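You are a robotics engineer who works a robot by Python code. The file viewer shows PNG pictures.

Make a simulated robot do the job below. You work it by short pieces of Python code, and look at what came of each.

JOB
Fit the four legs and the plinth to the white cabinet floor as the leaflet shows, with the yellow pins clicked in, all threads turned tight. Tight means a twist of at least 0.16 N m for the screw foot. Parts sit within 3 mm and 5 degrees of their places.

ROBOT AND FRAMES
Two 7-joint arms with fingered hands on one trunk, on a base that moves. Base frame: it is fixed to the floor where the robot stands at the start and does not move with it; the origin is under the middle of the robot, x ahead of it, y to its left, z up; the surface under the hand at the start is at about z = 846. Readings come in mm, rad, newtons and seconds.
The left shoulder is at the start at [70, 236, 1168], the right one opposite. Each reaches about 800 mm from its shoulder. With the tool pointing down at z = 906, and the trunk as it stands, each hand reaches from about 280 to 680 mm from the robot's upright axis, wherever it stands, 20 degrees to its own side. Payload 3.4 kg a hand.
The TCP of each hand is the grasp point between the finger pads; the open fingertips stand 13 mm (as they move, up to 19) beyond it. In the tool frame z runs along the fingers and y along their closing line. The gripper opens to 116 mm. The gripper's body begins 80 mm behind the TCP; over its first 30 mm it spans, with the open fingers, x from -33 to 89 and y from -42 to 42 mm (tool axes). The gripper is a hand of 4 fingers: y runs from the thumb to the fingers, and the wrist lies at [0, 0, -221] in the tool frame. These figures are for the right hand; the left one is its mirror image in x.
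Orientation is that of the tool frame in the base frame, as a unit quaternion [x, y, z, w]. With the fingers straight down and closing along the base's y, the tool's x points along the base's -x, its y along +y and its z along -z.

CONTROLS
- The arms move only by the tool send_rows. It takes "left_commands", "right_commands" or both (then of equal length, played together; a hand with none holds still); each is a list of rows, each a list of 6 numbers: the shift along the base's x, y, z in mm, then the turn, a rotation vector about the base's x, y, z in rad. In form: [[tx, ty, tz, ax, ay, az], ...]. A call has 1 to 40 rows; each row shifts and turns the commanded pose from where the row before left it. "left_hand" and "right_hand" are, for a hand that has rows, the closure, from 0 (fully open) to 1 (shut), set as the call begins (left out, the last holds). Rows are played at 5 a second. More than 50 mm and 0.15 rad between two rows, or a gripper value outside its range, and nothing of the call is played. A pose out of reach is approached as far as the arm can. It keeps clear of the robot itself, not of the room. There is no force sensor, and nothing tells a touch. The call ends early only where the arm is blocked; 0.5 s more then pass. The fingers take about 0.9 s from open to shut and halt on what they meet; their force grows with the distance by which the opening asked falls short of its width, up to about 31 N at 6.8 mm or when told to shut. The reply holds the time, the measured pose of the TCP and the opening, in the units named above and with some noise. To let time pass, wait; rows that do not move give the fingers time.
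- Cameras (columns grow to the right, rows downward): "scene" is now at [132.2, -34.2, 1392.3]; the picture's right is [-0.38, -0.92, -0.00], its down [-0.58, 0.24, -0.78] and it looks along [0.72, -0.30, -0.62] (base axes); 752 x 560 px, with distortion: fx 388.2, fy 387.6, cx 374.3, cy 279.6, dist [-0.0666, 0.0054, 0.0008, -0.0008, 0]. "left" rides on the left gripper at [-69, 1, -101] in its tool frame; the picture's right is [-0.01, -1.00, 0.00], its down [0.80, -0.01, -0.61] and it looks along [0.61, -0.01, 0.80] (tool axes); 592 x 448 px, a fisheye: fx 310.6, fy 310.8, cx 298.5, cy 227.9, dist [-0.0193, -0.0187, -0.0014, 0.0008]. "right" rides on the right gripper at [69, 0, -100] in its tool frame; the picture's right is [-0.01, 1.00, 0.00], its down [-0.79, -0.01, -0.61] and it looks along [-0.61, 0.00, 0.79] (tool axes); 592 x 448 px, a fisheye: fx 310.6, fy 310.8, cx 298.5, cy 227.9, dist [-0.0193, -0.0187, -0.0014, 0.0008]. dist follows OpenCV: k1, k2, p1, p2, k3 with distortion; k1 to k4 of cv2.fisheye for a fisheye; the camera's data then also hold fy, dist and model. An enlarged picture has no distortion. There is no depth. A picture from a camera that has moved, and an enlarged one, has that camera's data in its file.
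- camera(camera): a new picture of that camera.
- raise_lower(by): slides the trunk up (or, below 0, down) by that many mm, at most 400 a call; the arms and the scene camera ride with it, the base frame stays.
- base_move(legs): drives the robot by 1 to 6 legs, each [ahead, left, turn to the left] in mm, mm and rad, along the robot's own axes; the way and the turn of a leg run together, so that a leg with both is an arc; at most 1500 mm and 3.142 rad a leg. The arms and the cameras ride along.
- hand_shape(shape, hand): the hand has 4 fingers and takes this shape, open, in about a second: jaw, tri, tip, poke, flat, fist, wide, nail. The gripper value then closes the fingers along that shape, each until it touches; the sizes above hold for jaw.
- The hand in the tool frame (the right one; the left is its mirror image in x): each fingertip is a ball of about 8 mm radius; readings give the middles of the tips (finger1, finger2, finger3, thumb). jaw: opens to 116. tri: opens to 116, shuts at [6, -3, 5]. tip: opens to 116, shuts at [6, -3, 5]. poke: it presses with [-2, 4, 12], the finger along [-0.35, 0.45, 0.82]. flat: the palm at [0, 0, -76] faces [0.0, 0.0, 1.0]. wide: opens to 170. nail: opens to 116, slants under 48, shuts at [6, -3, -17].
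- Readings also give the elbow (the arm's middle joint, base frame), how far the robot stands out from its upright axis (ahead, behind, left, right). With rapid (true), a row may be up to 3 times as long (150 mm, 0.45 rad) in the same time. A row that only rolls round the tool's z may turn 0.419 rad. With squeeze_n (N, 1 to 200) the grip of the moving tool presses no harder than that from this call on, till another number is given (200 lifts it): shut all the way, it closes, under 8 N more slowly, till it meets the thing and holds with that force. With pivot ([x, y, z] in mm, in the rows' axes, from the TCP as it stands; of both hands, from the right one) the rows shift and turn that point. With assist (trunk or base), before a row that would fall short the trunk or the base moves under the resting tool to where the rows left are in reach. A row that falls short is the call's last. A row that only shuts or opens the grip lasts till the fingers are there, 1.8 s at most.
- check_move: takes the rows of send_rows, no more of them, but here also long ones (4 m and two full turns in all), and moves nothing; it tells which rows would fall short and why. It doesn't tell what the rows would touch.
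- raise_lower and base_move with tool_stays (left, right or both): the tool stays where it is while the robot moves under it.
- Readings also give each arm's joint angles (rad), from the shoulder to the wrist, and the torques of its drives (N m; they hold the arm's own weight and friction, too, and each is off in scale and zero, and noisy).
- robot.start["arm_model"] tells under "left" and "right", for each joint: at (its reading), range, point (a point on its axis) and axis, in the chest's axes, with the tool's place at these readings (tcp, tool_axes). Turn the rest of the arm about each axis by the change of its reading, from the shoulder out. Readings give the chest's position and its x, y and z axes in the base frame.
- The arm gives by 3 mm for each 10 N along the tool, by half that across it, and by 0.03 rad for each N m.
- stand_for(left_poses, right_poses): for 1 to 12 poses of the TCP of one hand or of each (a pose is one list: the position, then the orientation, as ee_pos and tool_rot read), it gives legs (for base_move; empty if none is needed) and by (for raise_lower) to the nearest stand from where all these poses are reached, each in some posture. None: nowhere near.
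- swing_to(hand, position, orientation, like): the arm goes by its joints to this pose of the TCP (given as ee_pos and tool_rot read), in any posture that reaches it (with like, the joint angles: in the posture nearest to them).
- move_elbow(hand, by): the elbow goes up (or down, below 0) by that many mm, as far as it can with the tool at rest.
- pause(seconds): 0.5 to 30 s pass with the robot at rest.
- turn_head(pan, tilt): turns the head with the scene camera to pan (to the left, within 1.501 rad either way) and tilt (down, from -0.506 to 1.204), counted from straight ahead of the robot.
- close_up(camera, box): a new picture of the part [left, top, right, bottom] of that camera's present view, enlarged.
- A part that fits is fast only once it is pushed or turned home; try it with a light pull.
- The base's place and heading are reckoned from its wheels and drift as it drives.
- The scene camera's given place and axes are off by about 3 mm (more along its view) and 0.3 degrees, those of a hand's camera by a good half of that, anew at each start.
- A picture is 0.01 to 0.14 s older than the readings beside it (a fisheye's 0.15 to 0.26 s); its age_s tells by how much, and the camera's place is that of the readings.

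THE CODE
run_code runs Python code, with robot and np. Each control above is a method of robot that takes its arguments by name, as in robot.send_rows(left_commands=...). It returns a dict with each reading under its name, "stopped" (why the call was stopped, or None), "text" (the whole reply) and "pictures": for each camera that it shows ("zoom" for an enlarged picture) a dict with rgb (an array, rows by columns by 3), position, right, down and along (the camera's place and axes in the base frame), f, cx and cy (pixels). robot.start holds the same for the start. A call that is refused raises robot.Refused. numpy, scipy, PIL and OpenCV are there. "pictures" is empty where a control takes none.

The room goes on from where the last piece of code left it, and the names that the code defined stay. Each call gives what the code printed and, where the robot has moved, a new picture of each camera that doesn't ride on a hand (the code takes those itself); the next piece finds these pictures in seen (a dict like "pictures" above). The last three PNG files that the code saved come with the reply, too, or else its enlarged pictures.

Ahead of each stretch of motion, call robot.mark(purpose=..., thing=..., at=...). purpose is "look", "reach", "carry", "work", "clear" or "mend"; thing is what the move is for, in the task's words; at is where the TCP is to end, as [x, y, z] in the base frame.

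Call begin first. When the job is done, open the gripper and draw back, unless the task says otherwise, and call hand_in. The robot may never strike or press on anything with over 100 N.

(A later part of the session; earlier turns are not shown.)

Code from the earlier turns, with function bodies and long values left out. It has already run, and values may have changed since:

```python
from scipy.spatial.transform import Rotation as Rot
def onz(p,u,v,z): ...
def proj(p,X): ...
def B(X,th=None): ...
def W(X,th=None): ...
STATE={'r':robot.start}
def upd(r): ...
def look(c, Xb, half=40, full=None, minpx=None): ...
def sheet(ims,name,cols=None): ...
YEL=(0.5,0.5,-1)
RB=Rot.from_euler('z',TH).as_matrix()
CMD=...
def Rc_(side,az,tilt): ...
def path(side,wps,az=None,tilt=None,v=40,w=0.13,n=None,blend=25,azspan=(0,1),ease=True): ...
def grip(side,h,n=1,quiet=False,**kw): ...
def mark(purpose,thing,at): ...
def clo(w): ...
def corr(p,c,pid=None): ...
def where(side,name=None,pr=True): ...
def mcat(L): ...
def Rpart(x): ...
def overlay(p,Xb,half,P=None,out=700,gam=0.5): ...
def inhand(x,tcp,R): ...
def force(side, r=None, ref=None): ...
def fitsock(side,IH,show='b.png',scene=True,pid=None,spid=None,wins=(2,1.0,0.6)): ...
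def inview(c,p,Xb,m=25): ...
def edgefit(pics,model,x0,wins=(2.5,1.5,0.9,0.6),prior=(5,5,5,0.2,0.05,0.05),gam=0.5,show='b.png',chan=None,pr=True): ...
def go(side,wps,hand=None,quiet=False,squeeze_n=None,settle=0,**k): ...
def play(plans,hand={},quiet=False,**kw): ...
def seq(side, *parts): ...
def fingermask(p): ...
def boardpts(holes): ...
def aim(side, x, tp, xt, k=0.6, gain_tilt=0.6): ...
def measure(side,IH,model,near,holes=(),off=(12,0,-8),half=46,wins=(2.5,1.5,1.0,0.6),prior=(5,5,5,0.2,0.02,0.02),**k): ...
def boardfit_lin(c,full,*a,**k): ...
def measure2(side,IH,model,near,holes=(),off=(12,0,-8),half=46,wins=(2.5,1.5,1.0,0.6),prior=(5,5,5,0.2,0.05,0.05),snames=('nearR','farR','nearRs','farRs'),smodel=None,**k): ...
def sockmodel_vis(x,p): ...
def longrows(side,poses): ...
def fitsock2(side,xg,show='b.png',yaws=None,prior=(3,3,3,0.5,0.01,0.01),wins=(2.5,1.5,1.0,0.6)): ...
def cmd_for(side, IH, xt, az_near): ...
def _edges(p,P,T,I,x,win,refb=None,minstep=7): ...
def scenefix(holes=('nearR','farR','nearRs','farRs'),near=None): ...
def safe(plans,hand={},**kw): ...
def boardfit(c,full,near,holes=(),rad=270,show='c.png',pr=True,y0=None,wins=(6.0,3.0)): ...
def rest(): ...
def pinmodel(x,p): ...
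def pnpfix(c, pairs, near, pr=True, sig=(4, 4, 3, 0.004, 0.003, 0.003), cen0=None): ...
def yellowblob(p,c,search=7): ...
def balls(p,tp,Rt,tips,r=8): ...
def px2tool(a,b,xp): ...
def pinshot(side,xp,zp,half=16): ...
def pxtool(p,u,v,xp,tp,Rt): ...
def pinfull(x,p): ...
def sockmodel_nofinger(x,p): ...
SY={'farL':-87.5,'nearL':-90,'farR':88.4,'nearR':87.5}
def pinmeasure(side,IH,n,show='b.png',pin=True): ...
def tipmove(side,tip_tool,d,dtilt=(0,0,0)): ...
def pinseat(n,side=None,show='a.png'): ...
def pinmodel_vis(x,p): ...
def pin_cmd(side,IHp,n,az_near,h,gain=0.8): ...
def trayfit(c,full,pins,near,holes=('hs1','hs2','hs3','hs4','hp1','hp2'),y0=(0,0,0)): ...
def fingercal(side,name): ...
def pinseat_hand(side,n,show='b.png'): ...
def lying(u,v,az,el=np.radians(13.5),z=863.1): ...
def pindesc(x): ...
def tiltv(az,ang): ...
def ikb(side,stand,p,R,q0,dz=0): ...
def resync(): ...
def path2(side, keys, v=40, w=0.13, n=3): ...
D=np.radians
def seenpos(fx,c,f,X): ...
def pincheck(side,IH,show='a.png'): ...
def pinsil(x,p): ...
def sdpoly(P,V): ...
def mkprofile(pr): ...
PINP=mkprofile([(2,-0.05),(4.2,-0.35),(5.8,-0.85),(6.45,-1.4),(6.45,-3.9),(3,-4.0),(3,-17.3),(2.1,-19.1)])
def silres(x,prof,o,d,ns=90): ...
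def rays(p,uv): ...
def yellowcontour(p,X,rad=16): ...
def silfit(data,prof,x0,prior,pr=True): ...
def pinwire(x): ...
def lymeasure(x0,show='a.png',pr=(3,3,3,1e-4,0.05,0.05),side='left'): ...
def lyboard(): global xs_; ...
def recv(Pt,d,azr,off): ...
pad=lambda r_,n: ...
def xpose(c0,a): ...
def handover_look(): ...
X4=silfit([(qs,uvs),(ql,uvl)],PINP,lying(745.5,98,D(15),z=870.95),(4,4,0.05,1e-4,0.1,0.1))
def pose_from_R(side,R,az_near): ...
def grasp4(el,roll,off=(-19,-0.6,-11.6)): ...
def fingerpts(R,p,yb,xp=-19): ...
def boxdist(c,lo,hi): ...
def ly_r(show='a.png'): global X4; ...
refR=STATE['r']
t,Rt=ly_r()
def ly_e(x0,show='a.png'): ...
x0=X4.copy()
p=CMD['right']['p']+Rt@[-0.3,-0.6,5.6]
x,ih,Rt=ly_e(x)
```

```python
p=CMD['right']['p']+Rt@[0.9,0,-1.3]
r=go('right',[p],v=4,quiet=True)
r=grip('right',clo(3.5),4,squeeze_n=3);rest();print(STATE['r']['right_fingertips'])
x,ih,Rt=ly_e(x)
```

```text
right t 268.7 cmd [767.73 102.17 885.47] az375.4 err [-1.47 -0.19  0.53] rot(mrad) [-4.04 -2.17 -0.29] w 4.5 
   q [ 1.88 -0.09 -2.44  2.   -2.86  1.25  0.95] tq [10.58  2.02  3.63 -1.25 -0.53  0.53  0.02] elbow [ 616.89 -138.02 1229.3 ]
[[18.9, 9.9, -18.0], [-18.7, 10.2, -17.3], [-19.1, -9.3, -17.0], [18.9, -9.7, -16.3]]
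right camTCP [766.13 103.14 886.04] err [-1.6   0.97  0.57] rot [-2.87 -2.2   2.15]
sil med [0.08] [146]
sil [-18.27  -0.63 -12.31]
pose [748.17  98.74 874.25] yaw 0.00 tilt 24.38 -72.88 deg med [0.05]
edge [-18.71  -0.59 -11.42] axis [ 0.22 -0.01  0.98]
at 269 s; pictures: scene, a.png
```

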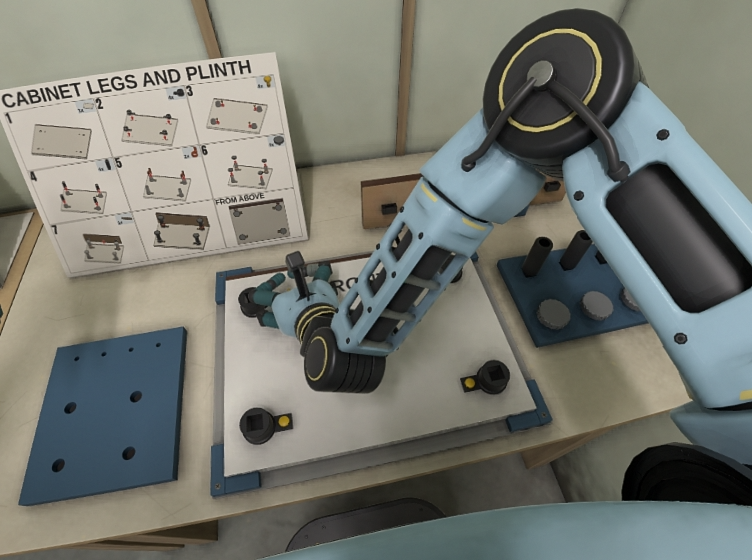

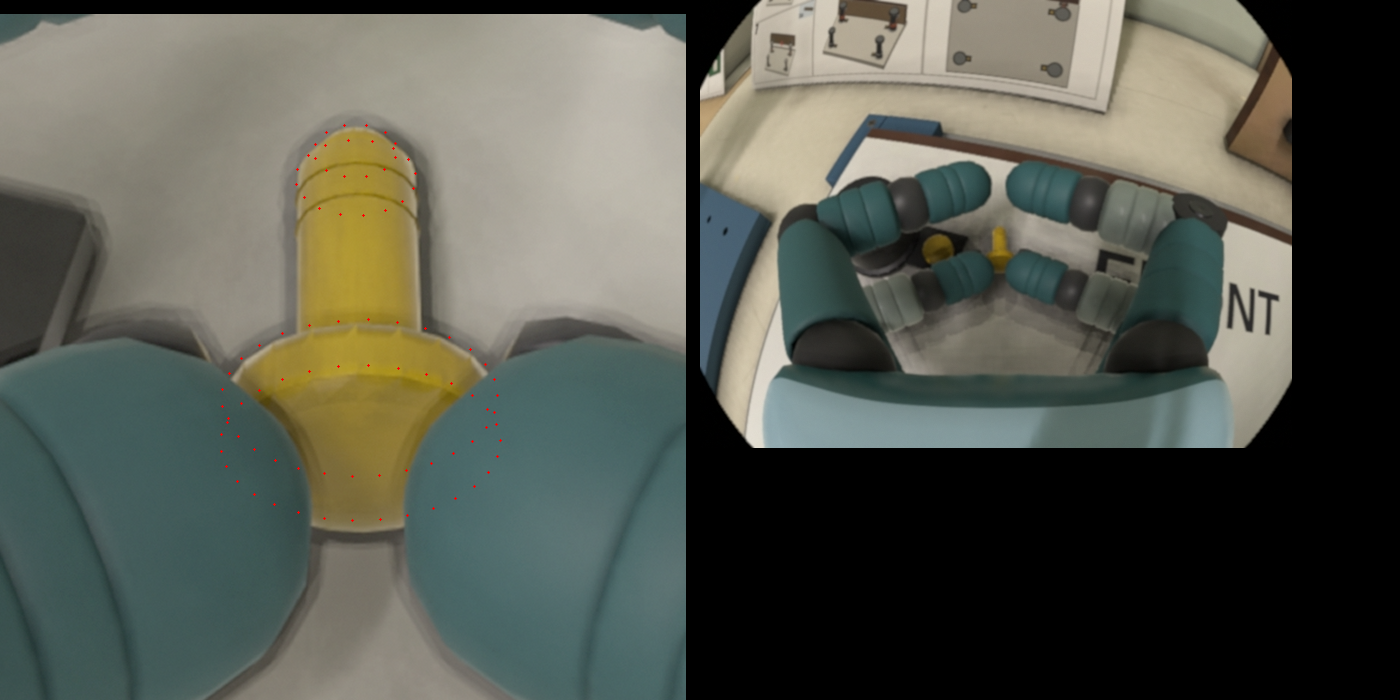

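```python
p=CMD['right']['p']+Rt@[-2.6,0,0.2]
pl=seq('right',([CMD['right']['p']],dict(n=1)),([p],dict(v=2)))
r=play({'right':pl},{'right':clo(9)},quiet=True);rest()
x,ih,Rt=ly_e(x,'b.png');print('F',force('right',None,refR))
```

```text
right camTCP [764.52 103.71 884.03] err [-2.26  1.72  0.98] rot [-3.1  -0.54  1.21]
sil med [0.07] [196]
sil [-16.36   0.72 -11.73]
pose [748.28  98.42 873.66] yaw -0.00 tilt 25.95 -72.61 deg med [0.05]
edge [-16.8    0.72 -10.8 ] axis [ 0.23 -0.03  0.97]
F [-1.33 -0.06  0.66]
at 271 s; pictures: scene, b.png
```

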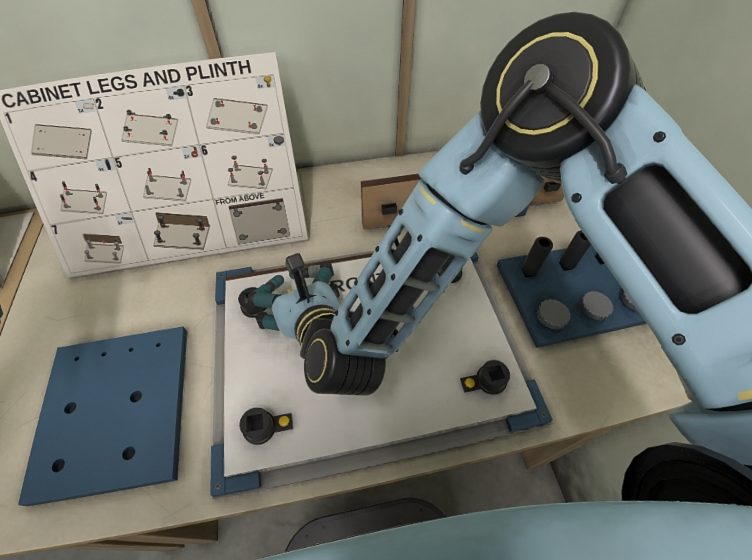

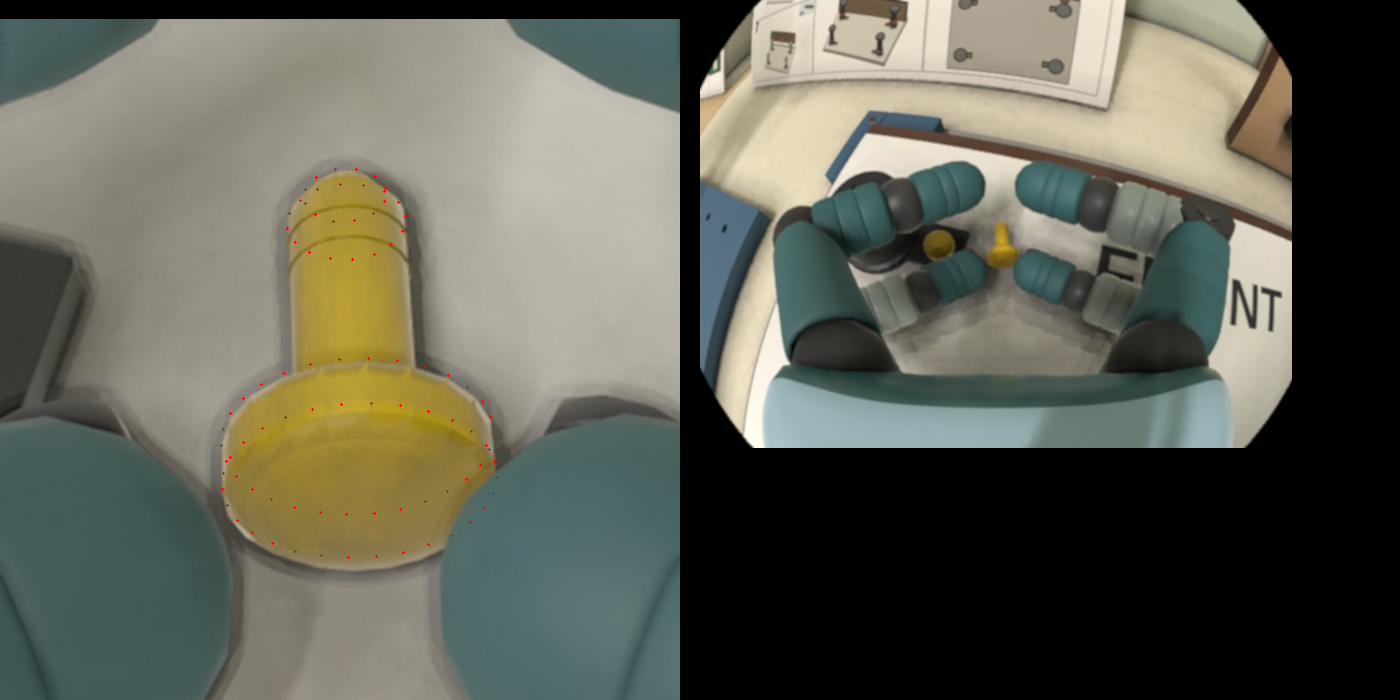

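```python
p=CMD['right']['p']+Rt@[-0.3,0.5,1.0]
r=go('right',[p],v=4,quiet=True)
r=grip('right',clo(3.0),4,squeeze_n=3,quiet=True);print(STATE['r']['right_fingertips'])
r=go('right',[p+[0,0,6]],v=3,quiet=True);rest();print(STATE['r']['right_fingertips'])
x0=x.copy();x0[2]+=4
x,ih,Rt=ly_e(x0)
```

```text
[[19.4, 10.1, -17.6], [-19.2, 10.0, -17.4], [-18.9, -10.3, -17.1], [18.9, -9.0, -17.0]]
[[19.4, 10.1, -17.6], [-19.0, 9.8, -18.2], [-18.9, -10.3, -17.1], [18.9, -9.0, -17.0]]
right camTCP [766.74 103.32 888.36] err [-0.91  1.54  0.04] rot [-1.    0.09  0.49]
sil med [0.07] [158]
sil [-15.96  -0.71 -11.22]
pose [750.56  99.63 878.16] yaw -0.00 tilt 20.69 -72.87 deg med [0.06]
edge [-16.48  -0.77 -10.37] axis [0.21 0.04 0.98]
at 275 s; pictures: scene, a.png
```

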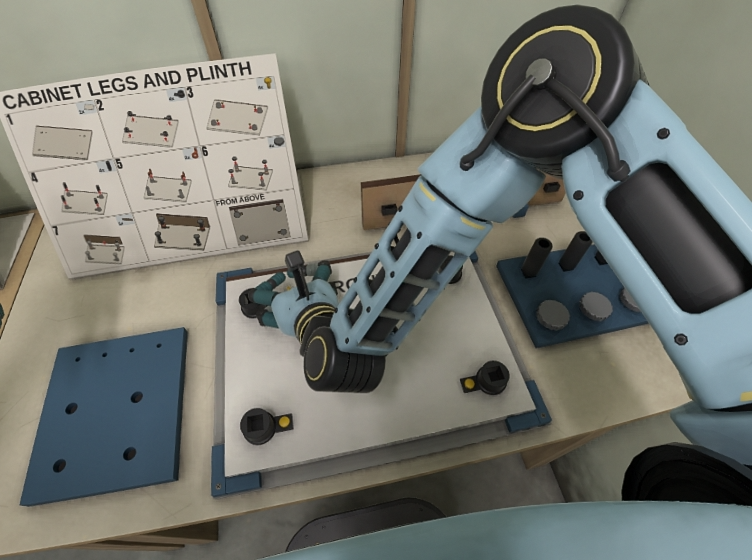

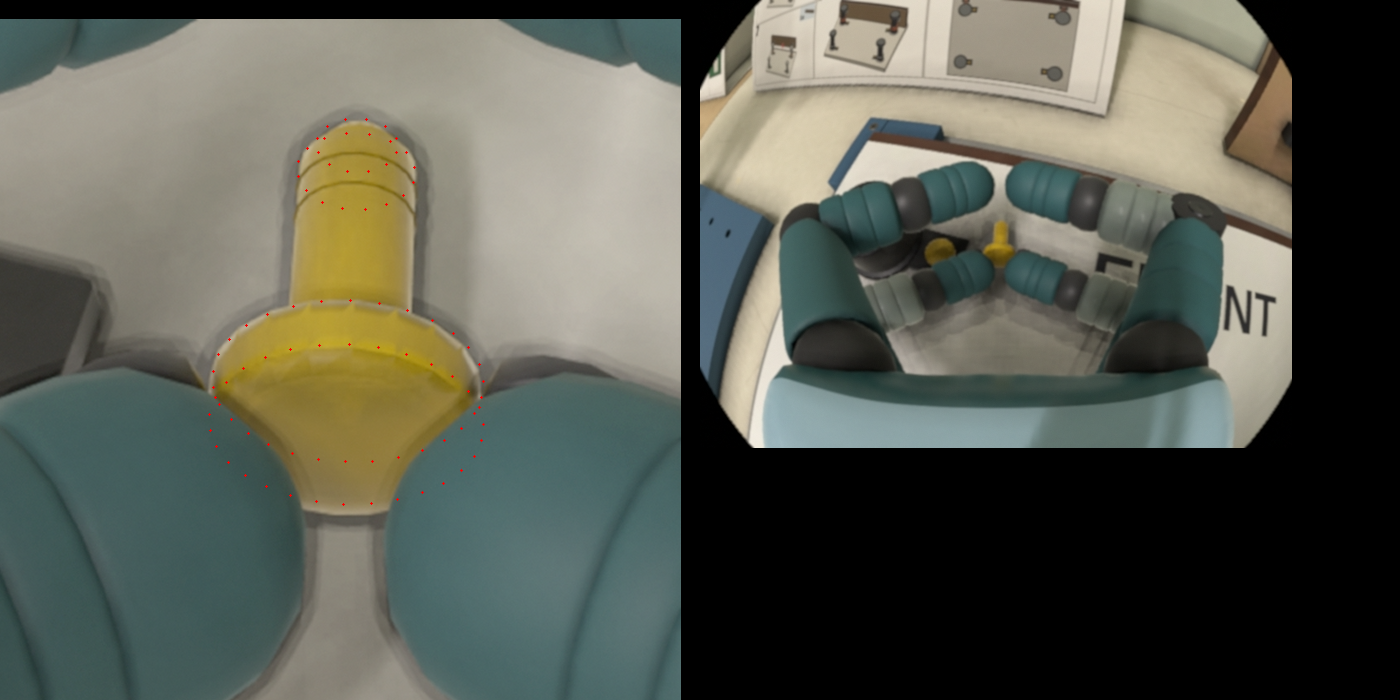

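```python
upd(robot.pause(seconds=2.0))
x,ih,Rt=ly_e(x)
```

```text
right camTCP [766.77 103.42 888.37] err [-0.88  1.65  0.05] rot [-1.13  0.06  0.51]
sil med [0.06] [160]
sil [-16.07  -0.93 -11.09]
pose [750.49  99.84 878.53] yaw 0.00 tilt 19.80 -72.52 deg med [0.05]
edge [-16.19  -0.92 -10.58] axis [0.2  0.05 0.98]
at 277 s; pictures: scene, a.png
```

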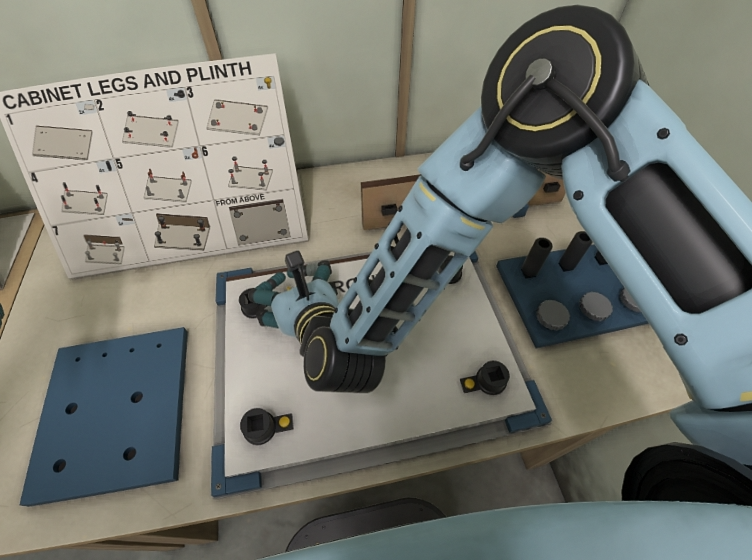

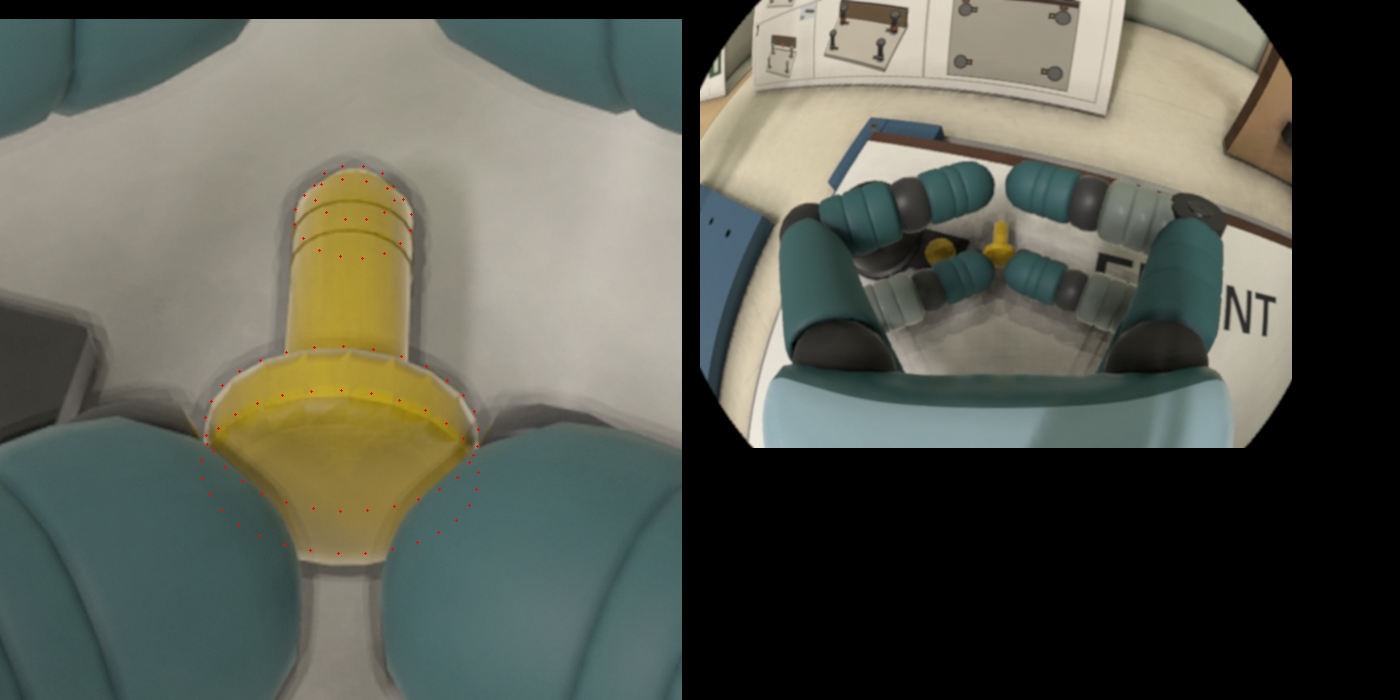

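```python
a=ih[1][:,2];Rq=Rot.align_vectors([a],[[0,0,-1.]])[0].as_matrix()@np.diag([1,-1,-1.]);IH4=(ih[0],Rq)
azf=D(450);pf,tlf=pin_cmd('right',IH4,'farR',azf,4.5,gain=1.0);pf=pf+[0.6,2.8,0];print(pf,tlf)
def byhead(H,az,ang):
    tl=tiltv(az,D(ang));return np.array(H,float)-Rc_('right',az,tl)@[-19,0,-10.5],az,tl
pl=path2('right',[byhead([740,60,890],D(400),45),byhead([738,-45,897],D(435),6),(pf+[0,3,5],azf,tlf),(pf,azf,tlf)],v=25,w=0.13)
print(len(pl[0]))
mark('carry','yellow pin',pf)
r=safe({'right':pl});rest();print(STATE['r']['right_fingertips'])
SY['farR']=87.6
dh,db,IHp=pinmeasure('right',IH4,'farR')
```

```text
[ 747.07 -104.36  877.94] [-0.2   0.05  0.  ]
22
Traceback (most recent call last):
  File "code161", line 8, in <module>
    r=safe({'right':pl});rest();print(STATE['r']['right_fingertips'])
  File "code61", line 6, in safe
    if not t.startswith('every row is in reach'): raise RuntimeError(t)
                                                  ^^^^^^^^^^^^^^^^^^^^^
RuntimeError: right hand would fall short: row 4 (row 4: joint 3, 5 at its end (1 is at the shoulder); short by 4.0 mm and 0.052 rad; another posture of the arm reaches the last pose; with assist the robot looks for a place from which the rows are in reach)
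right fingertips at the last pose, as now bent (base frame): [[562.0, -513.0, 891.0], [540.0, -543.0, 899.0], [524.0, -531.0, 899.0], [547.0, -502.0, 892.0]]
at 277 s; pictures: scene
```

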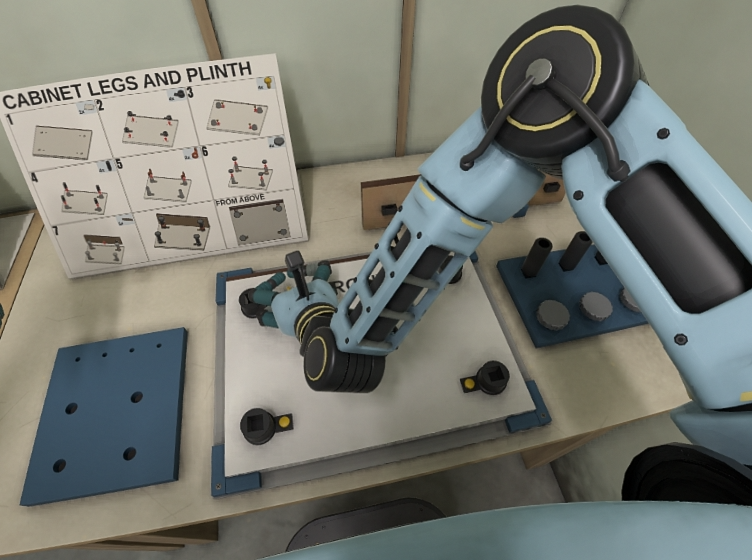

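```python
ok=None
for k1,k2 in [(([746,78,889],D(380),42),([740,-20,897],D(415),5)),(([748,84,889],D(378),40),([742,0,897],D(405),5)),(([750,90,890],D(378),35),([745,10,897],D(400),3))]:
    pl=path2('right',[byhead(*k1),byhead(*k2),(pf+[0,4,5],azf-0.03,tlf),(pf,azf,tlf)],v=25,w=0.135)
    t=robot.check_move(right_commands=pl[0])['text'];print(len(pl[0]),t[:160])
    if t.startswith('every'): ok=pl;break
if ok:
    r=safe({'right':ok});rest();print(STATE['r']['right_fingertips'])
    SY['farR']=87.6
    dh,db,IHp=pinmeasure('right',IH4,'farR')
```

```text
21 every row is in reach
right fingertips at the last pose, as now bent (base frame): [[562.0, -513.0, 891.0], [540.0, -543.0, 900.0], [524.0, -531.0, 900.0], [546
right t 281.5 cmd [ 747.07 -104.36  877.94] az450.0 err [-0.97 -0.4   1.56] rot(mrad) [ 1.09 -1.05  2.06] w 3.0 
   q [ 1.91  0.47 -2.21  1.7  -1.36  1.26 -2.05] tq [12.24 -0.18  5.44 -2.06 -0.02  0.17 -0.05] elbow [ 598.46 -285.5  1232.2 ]
[[19.4, 10.1, -17.6], [-19.0, 9.8, -18.2], [-18.9, -10.3, -17.1], [18.9, -9.0, -17.0]]
right camTCP [ 745.81 -104.38  879.13] err [-1.26 -0.02  1.19] rot [ 0.41 -2.13  0.19]
socket seen off [ 0.23  0.79 -0.71] yaw 88.3
pose [ 745.43 -118.2   892.69] yaw 90.01 tilt 0.10 -0.14 deg med [nan]
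in hand [-16.19  -0.92 -10.58] tip in tool [-12.44  -0.04   8.13] 
 tip - tab hole [-1.66  2.    6.69]  tip - board hole [-0.88  2.   10.5 ]
at 282 s; pictures: scene, b.png
```

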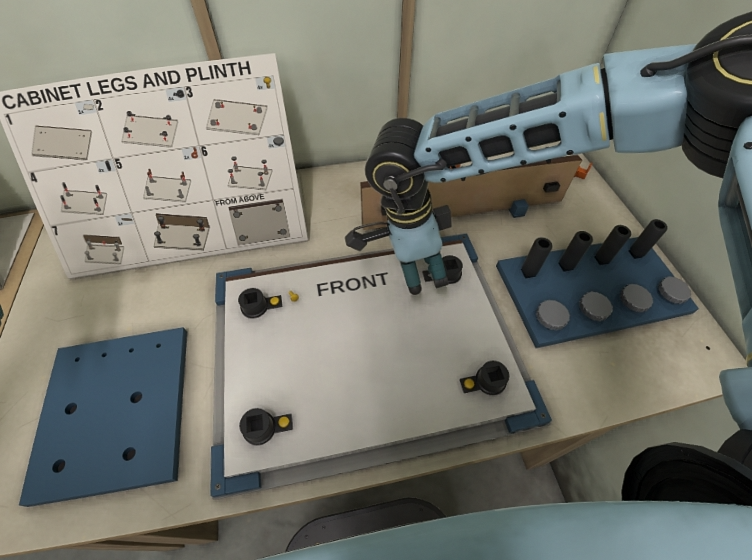

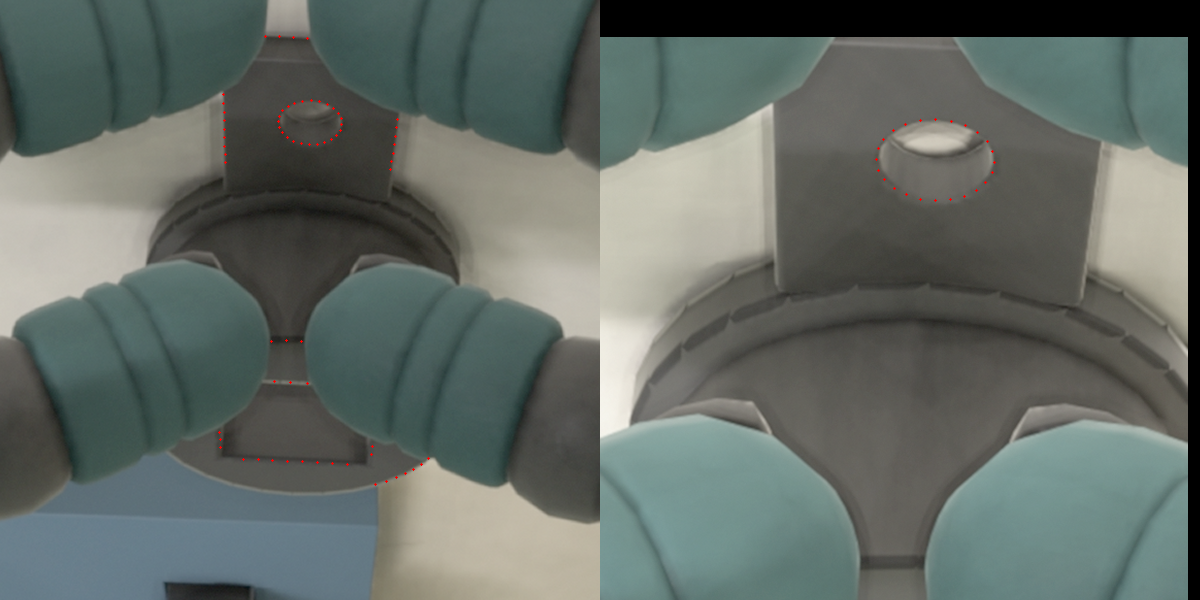

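```python
Sf,fx=scenefix()
X=B(onz(fx(Sf),294,295,868));print(X)
qs=fx(look('scene',X,30,Sf));uvs=yellowcontour(qs,X,12);uv0=proj(qs,W(X))[0];sc=qs['f']/((W(X)-qs['position'])@qs['along']);uvs=uvs[np.linalg.norm(uvs-uv0,axis=1)<13*sc]
best=None
for a0 in range(-150,181,30):
    x0=lying(X[0]-7*np.cos(D(a0)),X[1]-7*np.sin(D(a0)),D(a0),z=870.9);e=np.abs(silres(x0,PINP,B(qs['position']),rays(qs,uvs))).mean()
    if best is None or e<best[0]: best=(e,x0)
X4=silfit([(qs,uvs)],PINP,best[1],(6,6,0.05,1e-4,0.4,0.4));pindesc(X4)
q2=fx(look('scene',[805,195,864],30,Sf));q3=fx(look('scene',[805,-195,864],30,Sf))
sheet([overlay(qs,X,30,pinwire(X4),out=560,gam=0.7),overlay(q2,np.array([805,195,864.]),30,None,out=560,gam=0.7),overlay(q3,np.array([805,-195,864.]),30,None,out=560,gam=0.7)],'a.png')
```

```text
scene board seen off by [-0.15 -0.86 -0.44] mrad [ 1.29 -0.33  1.53] n(u,v) 192 255 of 447 med mm 0.01 
[753.38  95.4  868.  ]
sil med [0.07] [268]
head top [744.1  93.6 870.9] az 24.4 el 11.3 tip [761.15 101.35 867.16]
at 282 s; pictures: a.png
```

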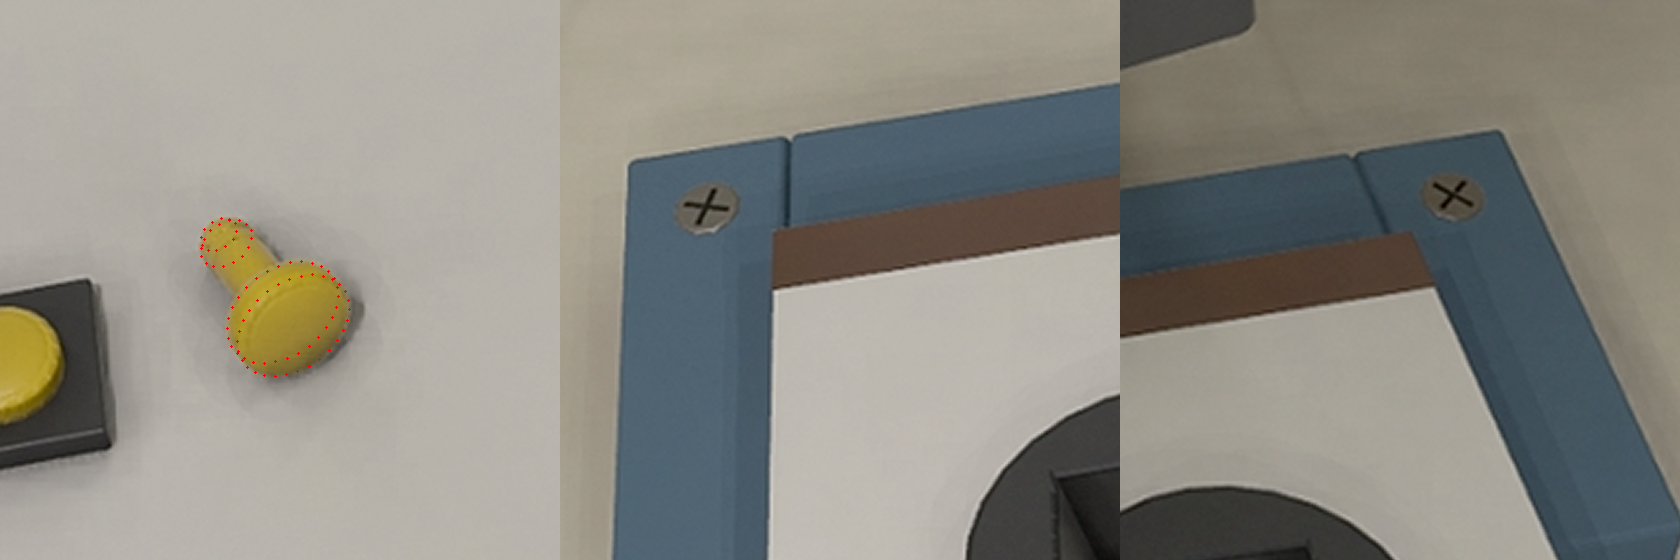

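```python
dpin=-Rpart(X4)[:,2];azq=np.arctan2(dpin[1],dpin[0]);EL=24
def headpose(H,az,el=EL,off=(-19,-0.4,-11.0)):
    tl=tiltv(az,D(90-el));return np.array(H,float)-Rc_('right',az,tl)@np.array(off,float),az,tl
def krows(side,keys):
    c=CMD[side];p,R=c['p'],Rc_(side,c['az'],c['tilt']);rows=[]
    for q,a,t in keys:
        R2=Rc_(side,a,t);rows.append([float(v) for v in np.r_[RB@(q-p),RB@Rot.from_matrix(R2@R.T).as_rotvec()]]);p,R=q,R2
    return rows
A0=azq+2*np.pi;H0=X4[:3]
keys=[byhead([742,-40,905],D(420),3),byhead([742,40,905],D(395),20),byhead([735,80,895],A0,48),headpose(H0-15*dpin+[0,0,6],A0),headpose(H0,A0)]
keys+=[headpose([745,92.5,873],D(360+a)) for a in (32,40,48,56,64,72,80,88)]+[headpose([745.5,96,871],D(448))]
keys+=[byhead([745,70,890],D(448),a) for a in (60,50,40,25)]+[(pf,azf,tlf)]
print(robot.check_move(right_commands=krows('right',keys))['text'])
for dz in (0,-120):
    q=STATE['r']['right_joint angles']
    for p_,a_,t_ in keys:
        q,e,el_,_=ikb('right',(284,54,0),p_,Rc_('right',a_,t_),q,dz);print(dz,q,'%.2f'%e,el_)
```

```text
right hand would fall short: row 4, 5, 6, 7, 8, 9, 10, 11, 12, 13, 14, 15, 16, 17, 18, 19 (row 4: joint 3, 5 at its end (1 is at the shoulder); short by 3.0 mm and 0.052 rad; another posture of the arm reaches the last pose; with assist the robot looks for a place from which the rows are in reach)
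right fingertips at the last pose, as now bent (base frame): [[562.0, -513.0, 891.0], [540.0, -543.0, 900.0], [524.0, -531.0, 900.0], [546.0, -502.0, 892.0]]
0 [ 1.9   0.42 -2.14  1.7  -1.3   1.07 -1.49] 0.00 [ 601.82 -271.14 1240.77]
0 [ 1.89  0.35 -2.1   1.82 -1.66  0.86 -0.67] 0.00 [ 608.13 -251.42 1240.55]
0 [ 1.61  0.39 -2.    2.07 -2.67  1.11  0.12] 0.00 [ 615.13 -260.19 1168.73]
0 [ 2.05 -0.27 -2.57  2.08 -2.86  1.22  1.15] 0.80 [ 592.48  -92.21 1269.2 ]
0 [ 2.   -0.26 -2.57  2.01 -2.86  1.19  1.1 ] 1.02 [ 597.91  -95.12 1257.76]
0 [ 2.07 -0.28 -2.57  2.03 -2.86  1.1   1.09] 2.86 [ 589.9   -90.57 1273.86]
0 [ 2.13 -0.3  -2.57  2.03 -2.86  1.01  1.06] 4.83 [ 581.56  -84.29 1286.25]
0 [ 0.38  0.53 -0.97  2.01 -2.86  0.63 -1.2 ] 0.00 [ 458.13 -300.21  946.34]
0 [ 0.53  0.63 -1.08  1.96 -2.59  0.51 -1.34] 0.00 [ 483.78 -321.04  973.73]
0 [ 0.73  0.69 -1.25  1.9  -2.23  0.37 -1.58] 0.00 [ 511.17 -335.01 1007.39]
0 [ 0.75  0.68 -1.22  1.82 -1.72  0.42 -2.12] 0.00 [ 515.38 -331.86 1008.62]
0 [ 0.71  0.63 -1.11  1.72 -1.44  0.6  -2.47] 0.00 [ 516.22 -320.46  999.49]
0 [ 0.72  0.57 -1.06  1.61 -1.3   0.78 -2.68] 0.00 [ 523.81 -306.75  996.35]
0 [ 0.72  0.55 -1.07  1.6  -1.3   0.77 -2.68] 0.00 [ 524.92 -303.76  995.32]
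0 [ 0.8   0.64 -1.09  1.69 -1.38  0.83 -2.52] 0.00 [ 529.98 -324.76 1017.86]
0 [ 0.92  0.61 -1.17  1.71 -1.54  0.92 -2.3 ] 0.00 [ 549.31 -317.07 1035.67]
0 [ 1.03  0.55 -1.24  1.7  -1.66  1.04 -2.14] 0.00 [ 568.56 -302.04 1051.93]
0 [ 1.17  0.42 -1.34  1.63 -1.76  1.25 -1.97] 0.00 [ 594.78 -268.02 1075.28]
0 [ 1.34  0.61 -1.52  1.67 -1.82  1.71 -2.07] 0.00 [ 587.16 -313.05 1117.4 ]
-120 [ 2.12  0.47 -2.03  1.69 -1.1   1.29 -1.56] 0.00 [ 577.15 -280.59 1172.32]
-120 [ 2.18  0.38 -2.05  1.83 -1.29  0.98 -0.85] 0.00 [ 574.79 -257.74 1191.61]
-120 [ 2.01  0.41 -1.94  2.16 -2.24  1.06  0.05] 0.00 [ 592.19 -266.35 1152.87]
-120 [ 1.86  0.39 -2.04  2.29 -2.84  1.26  0.35] 0.00 [ 607.31 -261.65 1112.04]
-120 [ 1.83  0.37 -2.05  2.22 -2.86  1.23  0.35] 0.00 [ 610.5 -255.6 1106.1]
-120 [ 2.    0.38 -2.17  2.24 -2.86  1.01  0.42] 0.55 [ 597.72 -259.03 1145.31]
-120 [ 0.87  0.61 -1.19  2.24 -2.86  1.01 -0.7 ] 0.17 [ 542.27 -316.35  905.2 ]
-120 [ 0.92  0.68 -1.2   2.21 -2.7   0.84 -0.82] 0.00 [ 540.22 -333.09  919.86]
-120 [ 1.    0.74 -1.25  2.16 -2.48  0.67 -1.  ] 0.00 [ 541.85 -346.15  939.62]
-120 [ 1.1   0.78 -1.32  2.1  -2.16  0.52 -1.28] 0.00 [ 545.97 -353.84  960.52]
-120 [ 1.11  0.78 -1.3   2.01 -1.74  0.5  -1.73] 0.00 [ 547.29 -352.82  961.43]
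-120 [ 1.04  0.73 -1.2   1.91 -1.43  0.63 -2.12] 0.00 [ 548.25 -343.83  947.67]
-120 [ 1.01  0.67 -1.12  1.8  -1.25  0.78 -2.37] 0.00 [ 553.49 -330.74  938.31]
-120 [ 1.01  0.66 -1.13  1.79 -1.26  0.78 -2.37] 0.00 [ 554.9  -328.1   937.35]
-120 [ 1.1   0.72 -1.13  1.84 -1.28  0.88 -2.26] 0.00 [ 556.42 -341.71  961.19]
-120 [ 1.23  0.66 -1.2   1.81 -1.38  1.   -2.11] 0.00 [ 574.03 -328.59  983.5 ]
-120 [ 1.35  0.59 -1.27  1.77 -1.44  1.14 -2.  ] 0.00 [ 590.67 -309.49 1004.92]
-120 [ 1.49  0.44 -1.36  1.66 -1.49  1.34 -1.9 ] 0.00 [ 611.06 -271.42 1035.23]
-120 [ 1.66  0.62 -1.54  1.7  -1.54  1.83 -2.07] 0.00 [ 590.72 -315.38 1071.95]
at 282 s; pictures: scene
```

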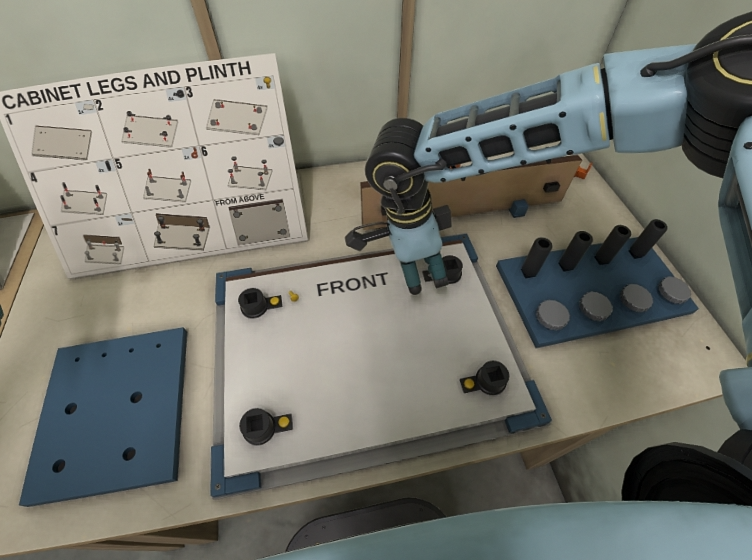

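```python
for el in (26,28,30):
  for da in (0,-2):
    A1=A0+D(da);hp=lambda H:headpose(H,A1,el)
    pl=path2('right',[byhead([742,-60,912],D(430),0),byhead([738,55,912],A1+D(4),30),hp(H0-16*dpin+[0,0,12])],v=35,w=0.14)
    keep=CMD['right'];CMD['right']=pl[1]
    more=krows('right',[hp(H0-4*dpin+[0,0,1]),hp(H0),hp(H0+[0,0,12]),hp(H0+[-3,-3,28]),byhead([738,70,905],A1,45),byhead([738,30,905],A1+D(10),20),byhead([740,-50,902],D(430),0),(pf,azf,tlf)]);CMD['right']=keep
    print(el,da,len(pl[0]),robot.check_move(right_commands=pl[0]+more)['text'].split('\n')[0][:170])
```

```text
26 0 18 right hand would fall short: row 19, 20 (row 19: joint 3, 5 at its end (1 is at the shoulder); short by 19.0 mm and 0.017 rad; another posture of the arm reaches the last
26 -2 19 every row is in reach
28 0 18 every row is in reach
28 -2 18 every row is in reach
30 0 18 every row is in reach
30 -2 18 every row is in reach
at 282 s; pictures: scene
```

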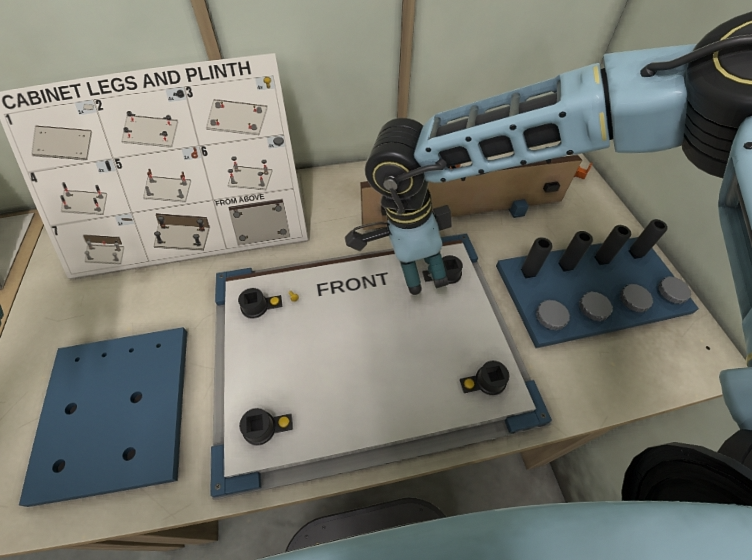

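```python
A1=A0-D(0.7);EL=28;hp=lambda H:headpose(H,A1,EL)
pl=path2('right',[byhead([742,-60,912],D(430),0),byhead([738,55,912],A1+D(4),30),hp(H0-16*dpin+[0,0,9])],v=32,w=0.13)
mark('mend','dropped yellow pin',hp(H0)[0])
r=safe({'right':pl},{'right':clo(12)});rest();refR=STATE['r']
x0=X4.copy();x0[:3]+=[1,1,2.5]
x,ih,Rt=ly_e(x0)
```

```text
right t 286.4 cmd [747.04  94.24 894.65] az383.7 err [-2.04  0.22  1.95] rot(mrad) [-0.01  3.03  1.12] w 11.8 
   q [ 2.1  -0.23 -2.55  2.12 -2.86  1.14  1.13] tq [ 9.2   2.8   2.13 -1.99 -0.37  0.67  0.01] elbow [ 590.86 -104.66 1277.7 ]
right camTCP [746.38  94.47 895.54] err [-0.66  0.23  0.89] rot [-0.84  3.85 -0.82]
sil med [0.04] [229]
sil [-19.39   0.34   9.59]
pose [746.89  94.32 872.38] yaw -0.00 tilt 31.34 -70.51 deg med [0.05]
edge [-20.21   0.36  11.31] axis [ 0.27 -0.    0.96]
at 287 s; pictures: scene, a.png
```

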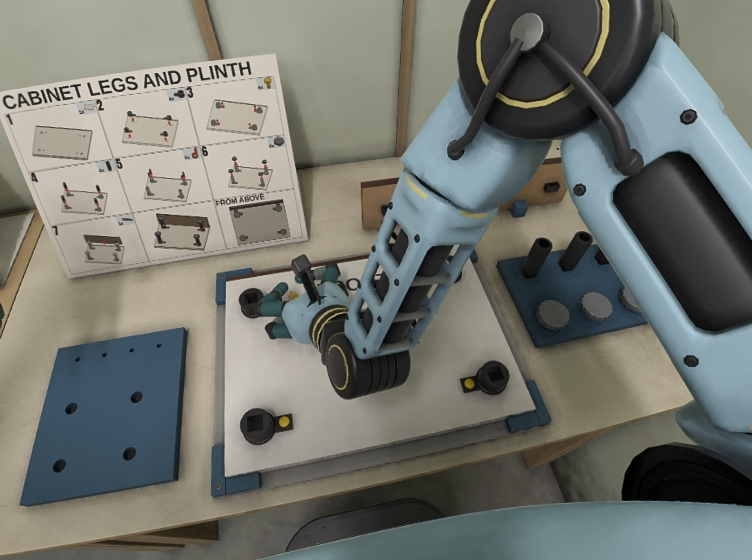

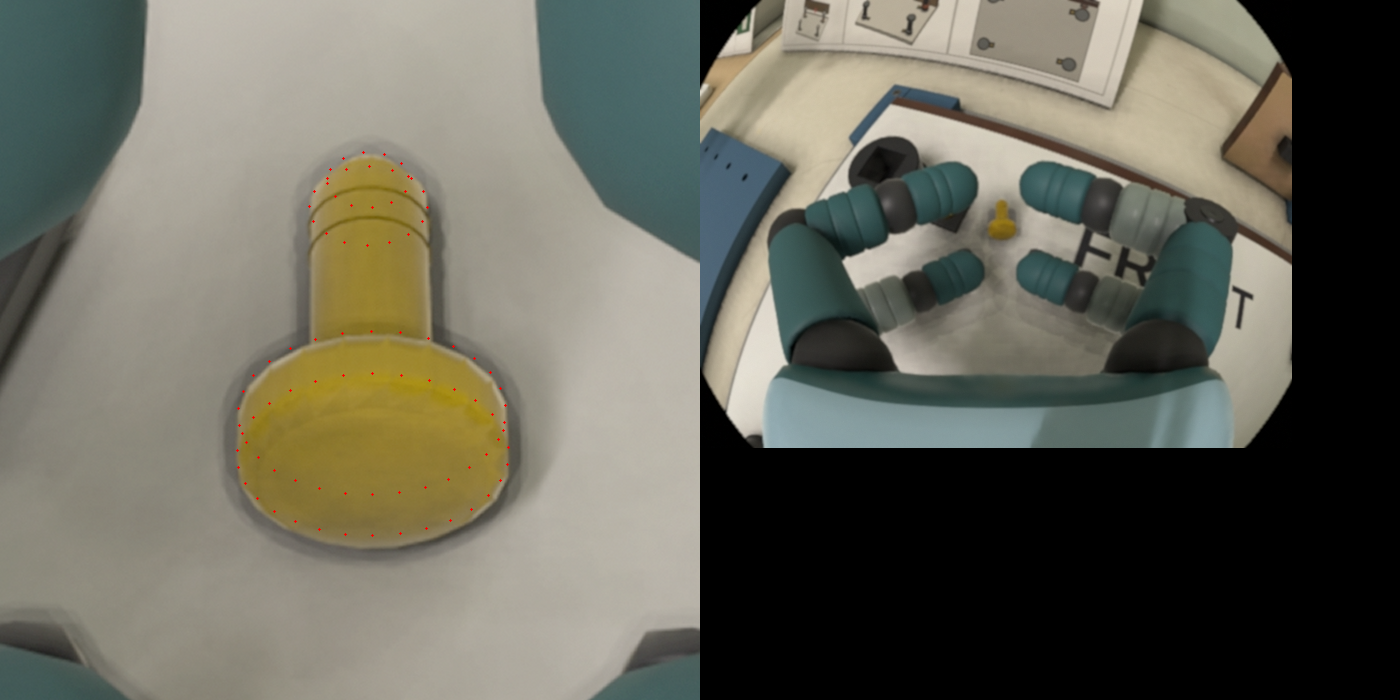

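```python
p=CMD['right']['p']+Rt@(ih[0]-[-16.6,-0.6,-7.5])
r=safe({'right':path('right',[p],v=6)});rest()
x,ih,Rt=ly_e(x,'b.png')
p=CMD['right']['p']+Rt@(ih[0]-[-16.1,-0.6,-11.5])
r=safe({'right':path('right',[p],v=4)});rest();print('F',force('right',None,refR),STATE['r']['right_fingertips'])
x,ih,Rt=ly_e(x)
```

```text
right t 288.5 cmd [761.03  99.35 882.57] az383.7 err [-1.31  1.92  2.63] rot(mrad) [-1.19  2.35 -4.33] w 11.8 
   q [ 2.05 -0.24 -2.57  2.04 -2.87  1.11  1.12] tq [10.05  3.18  2.17 -1.89 -0.4   0.63  0.02] elbow [ 593.77 -100.18 1269.9 ]
right camTCP [760.67 100.43 884.95] err [-0.36  1.08  2.38] rot [-0.49  2.25 -2.43]
sil med [0.08] [225]
sil [-17.    -0.1   -9.36]
pose [746.37  94.28 873.37] yaw -0.00 tilt 31.30 -70.48 deg med [0.05]
edge [-17.54  -0.08  -8.27] axis [ 0.26 -0.01  0.96]
right t 289.7 cmd [763.22  99.74 879.78] az383.7 err [-1.39  1.34  2.72] rot(mrad) [-8.73  5.13 -7.56] w 11.8 
   q [ 2.03 -0.24 -2.56  2.02 -2.86  1.1   1.09] tq [10.16  3.03  2.15 -1.76 -0.42  0.65  0.04] elbow [ 601.34 -102.56 1262.3 ]
F [ 0.44 -0.05 -0.57] [[19.5, 14.0, -16.7], [-18.5, 14.5, -18.1], [-18.5, -13.8, -17.4], [19.3, -14.2, -17.7]]
right camTCP [761.84 101.56 881.95] err [-1.39  1.81  2.18] rot [-11.44   5.4  -10.34]
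sil med [0.08] [216]
sil [-15.99   0.11 -12.06]
pose [745.68  94.42 873.02] yaw -0.00 tilt 31.36 -70.40 deg med [0.06]
edge [-16.29   0.13 -11.25] axis [ 0.27 -0.02  0.96]
at 290 s; pictures: scene, b.png, a.png
```

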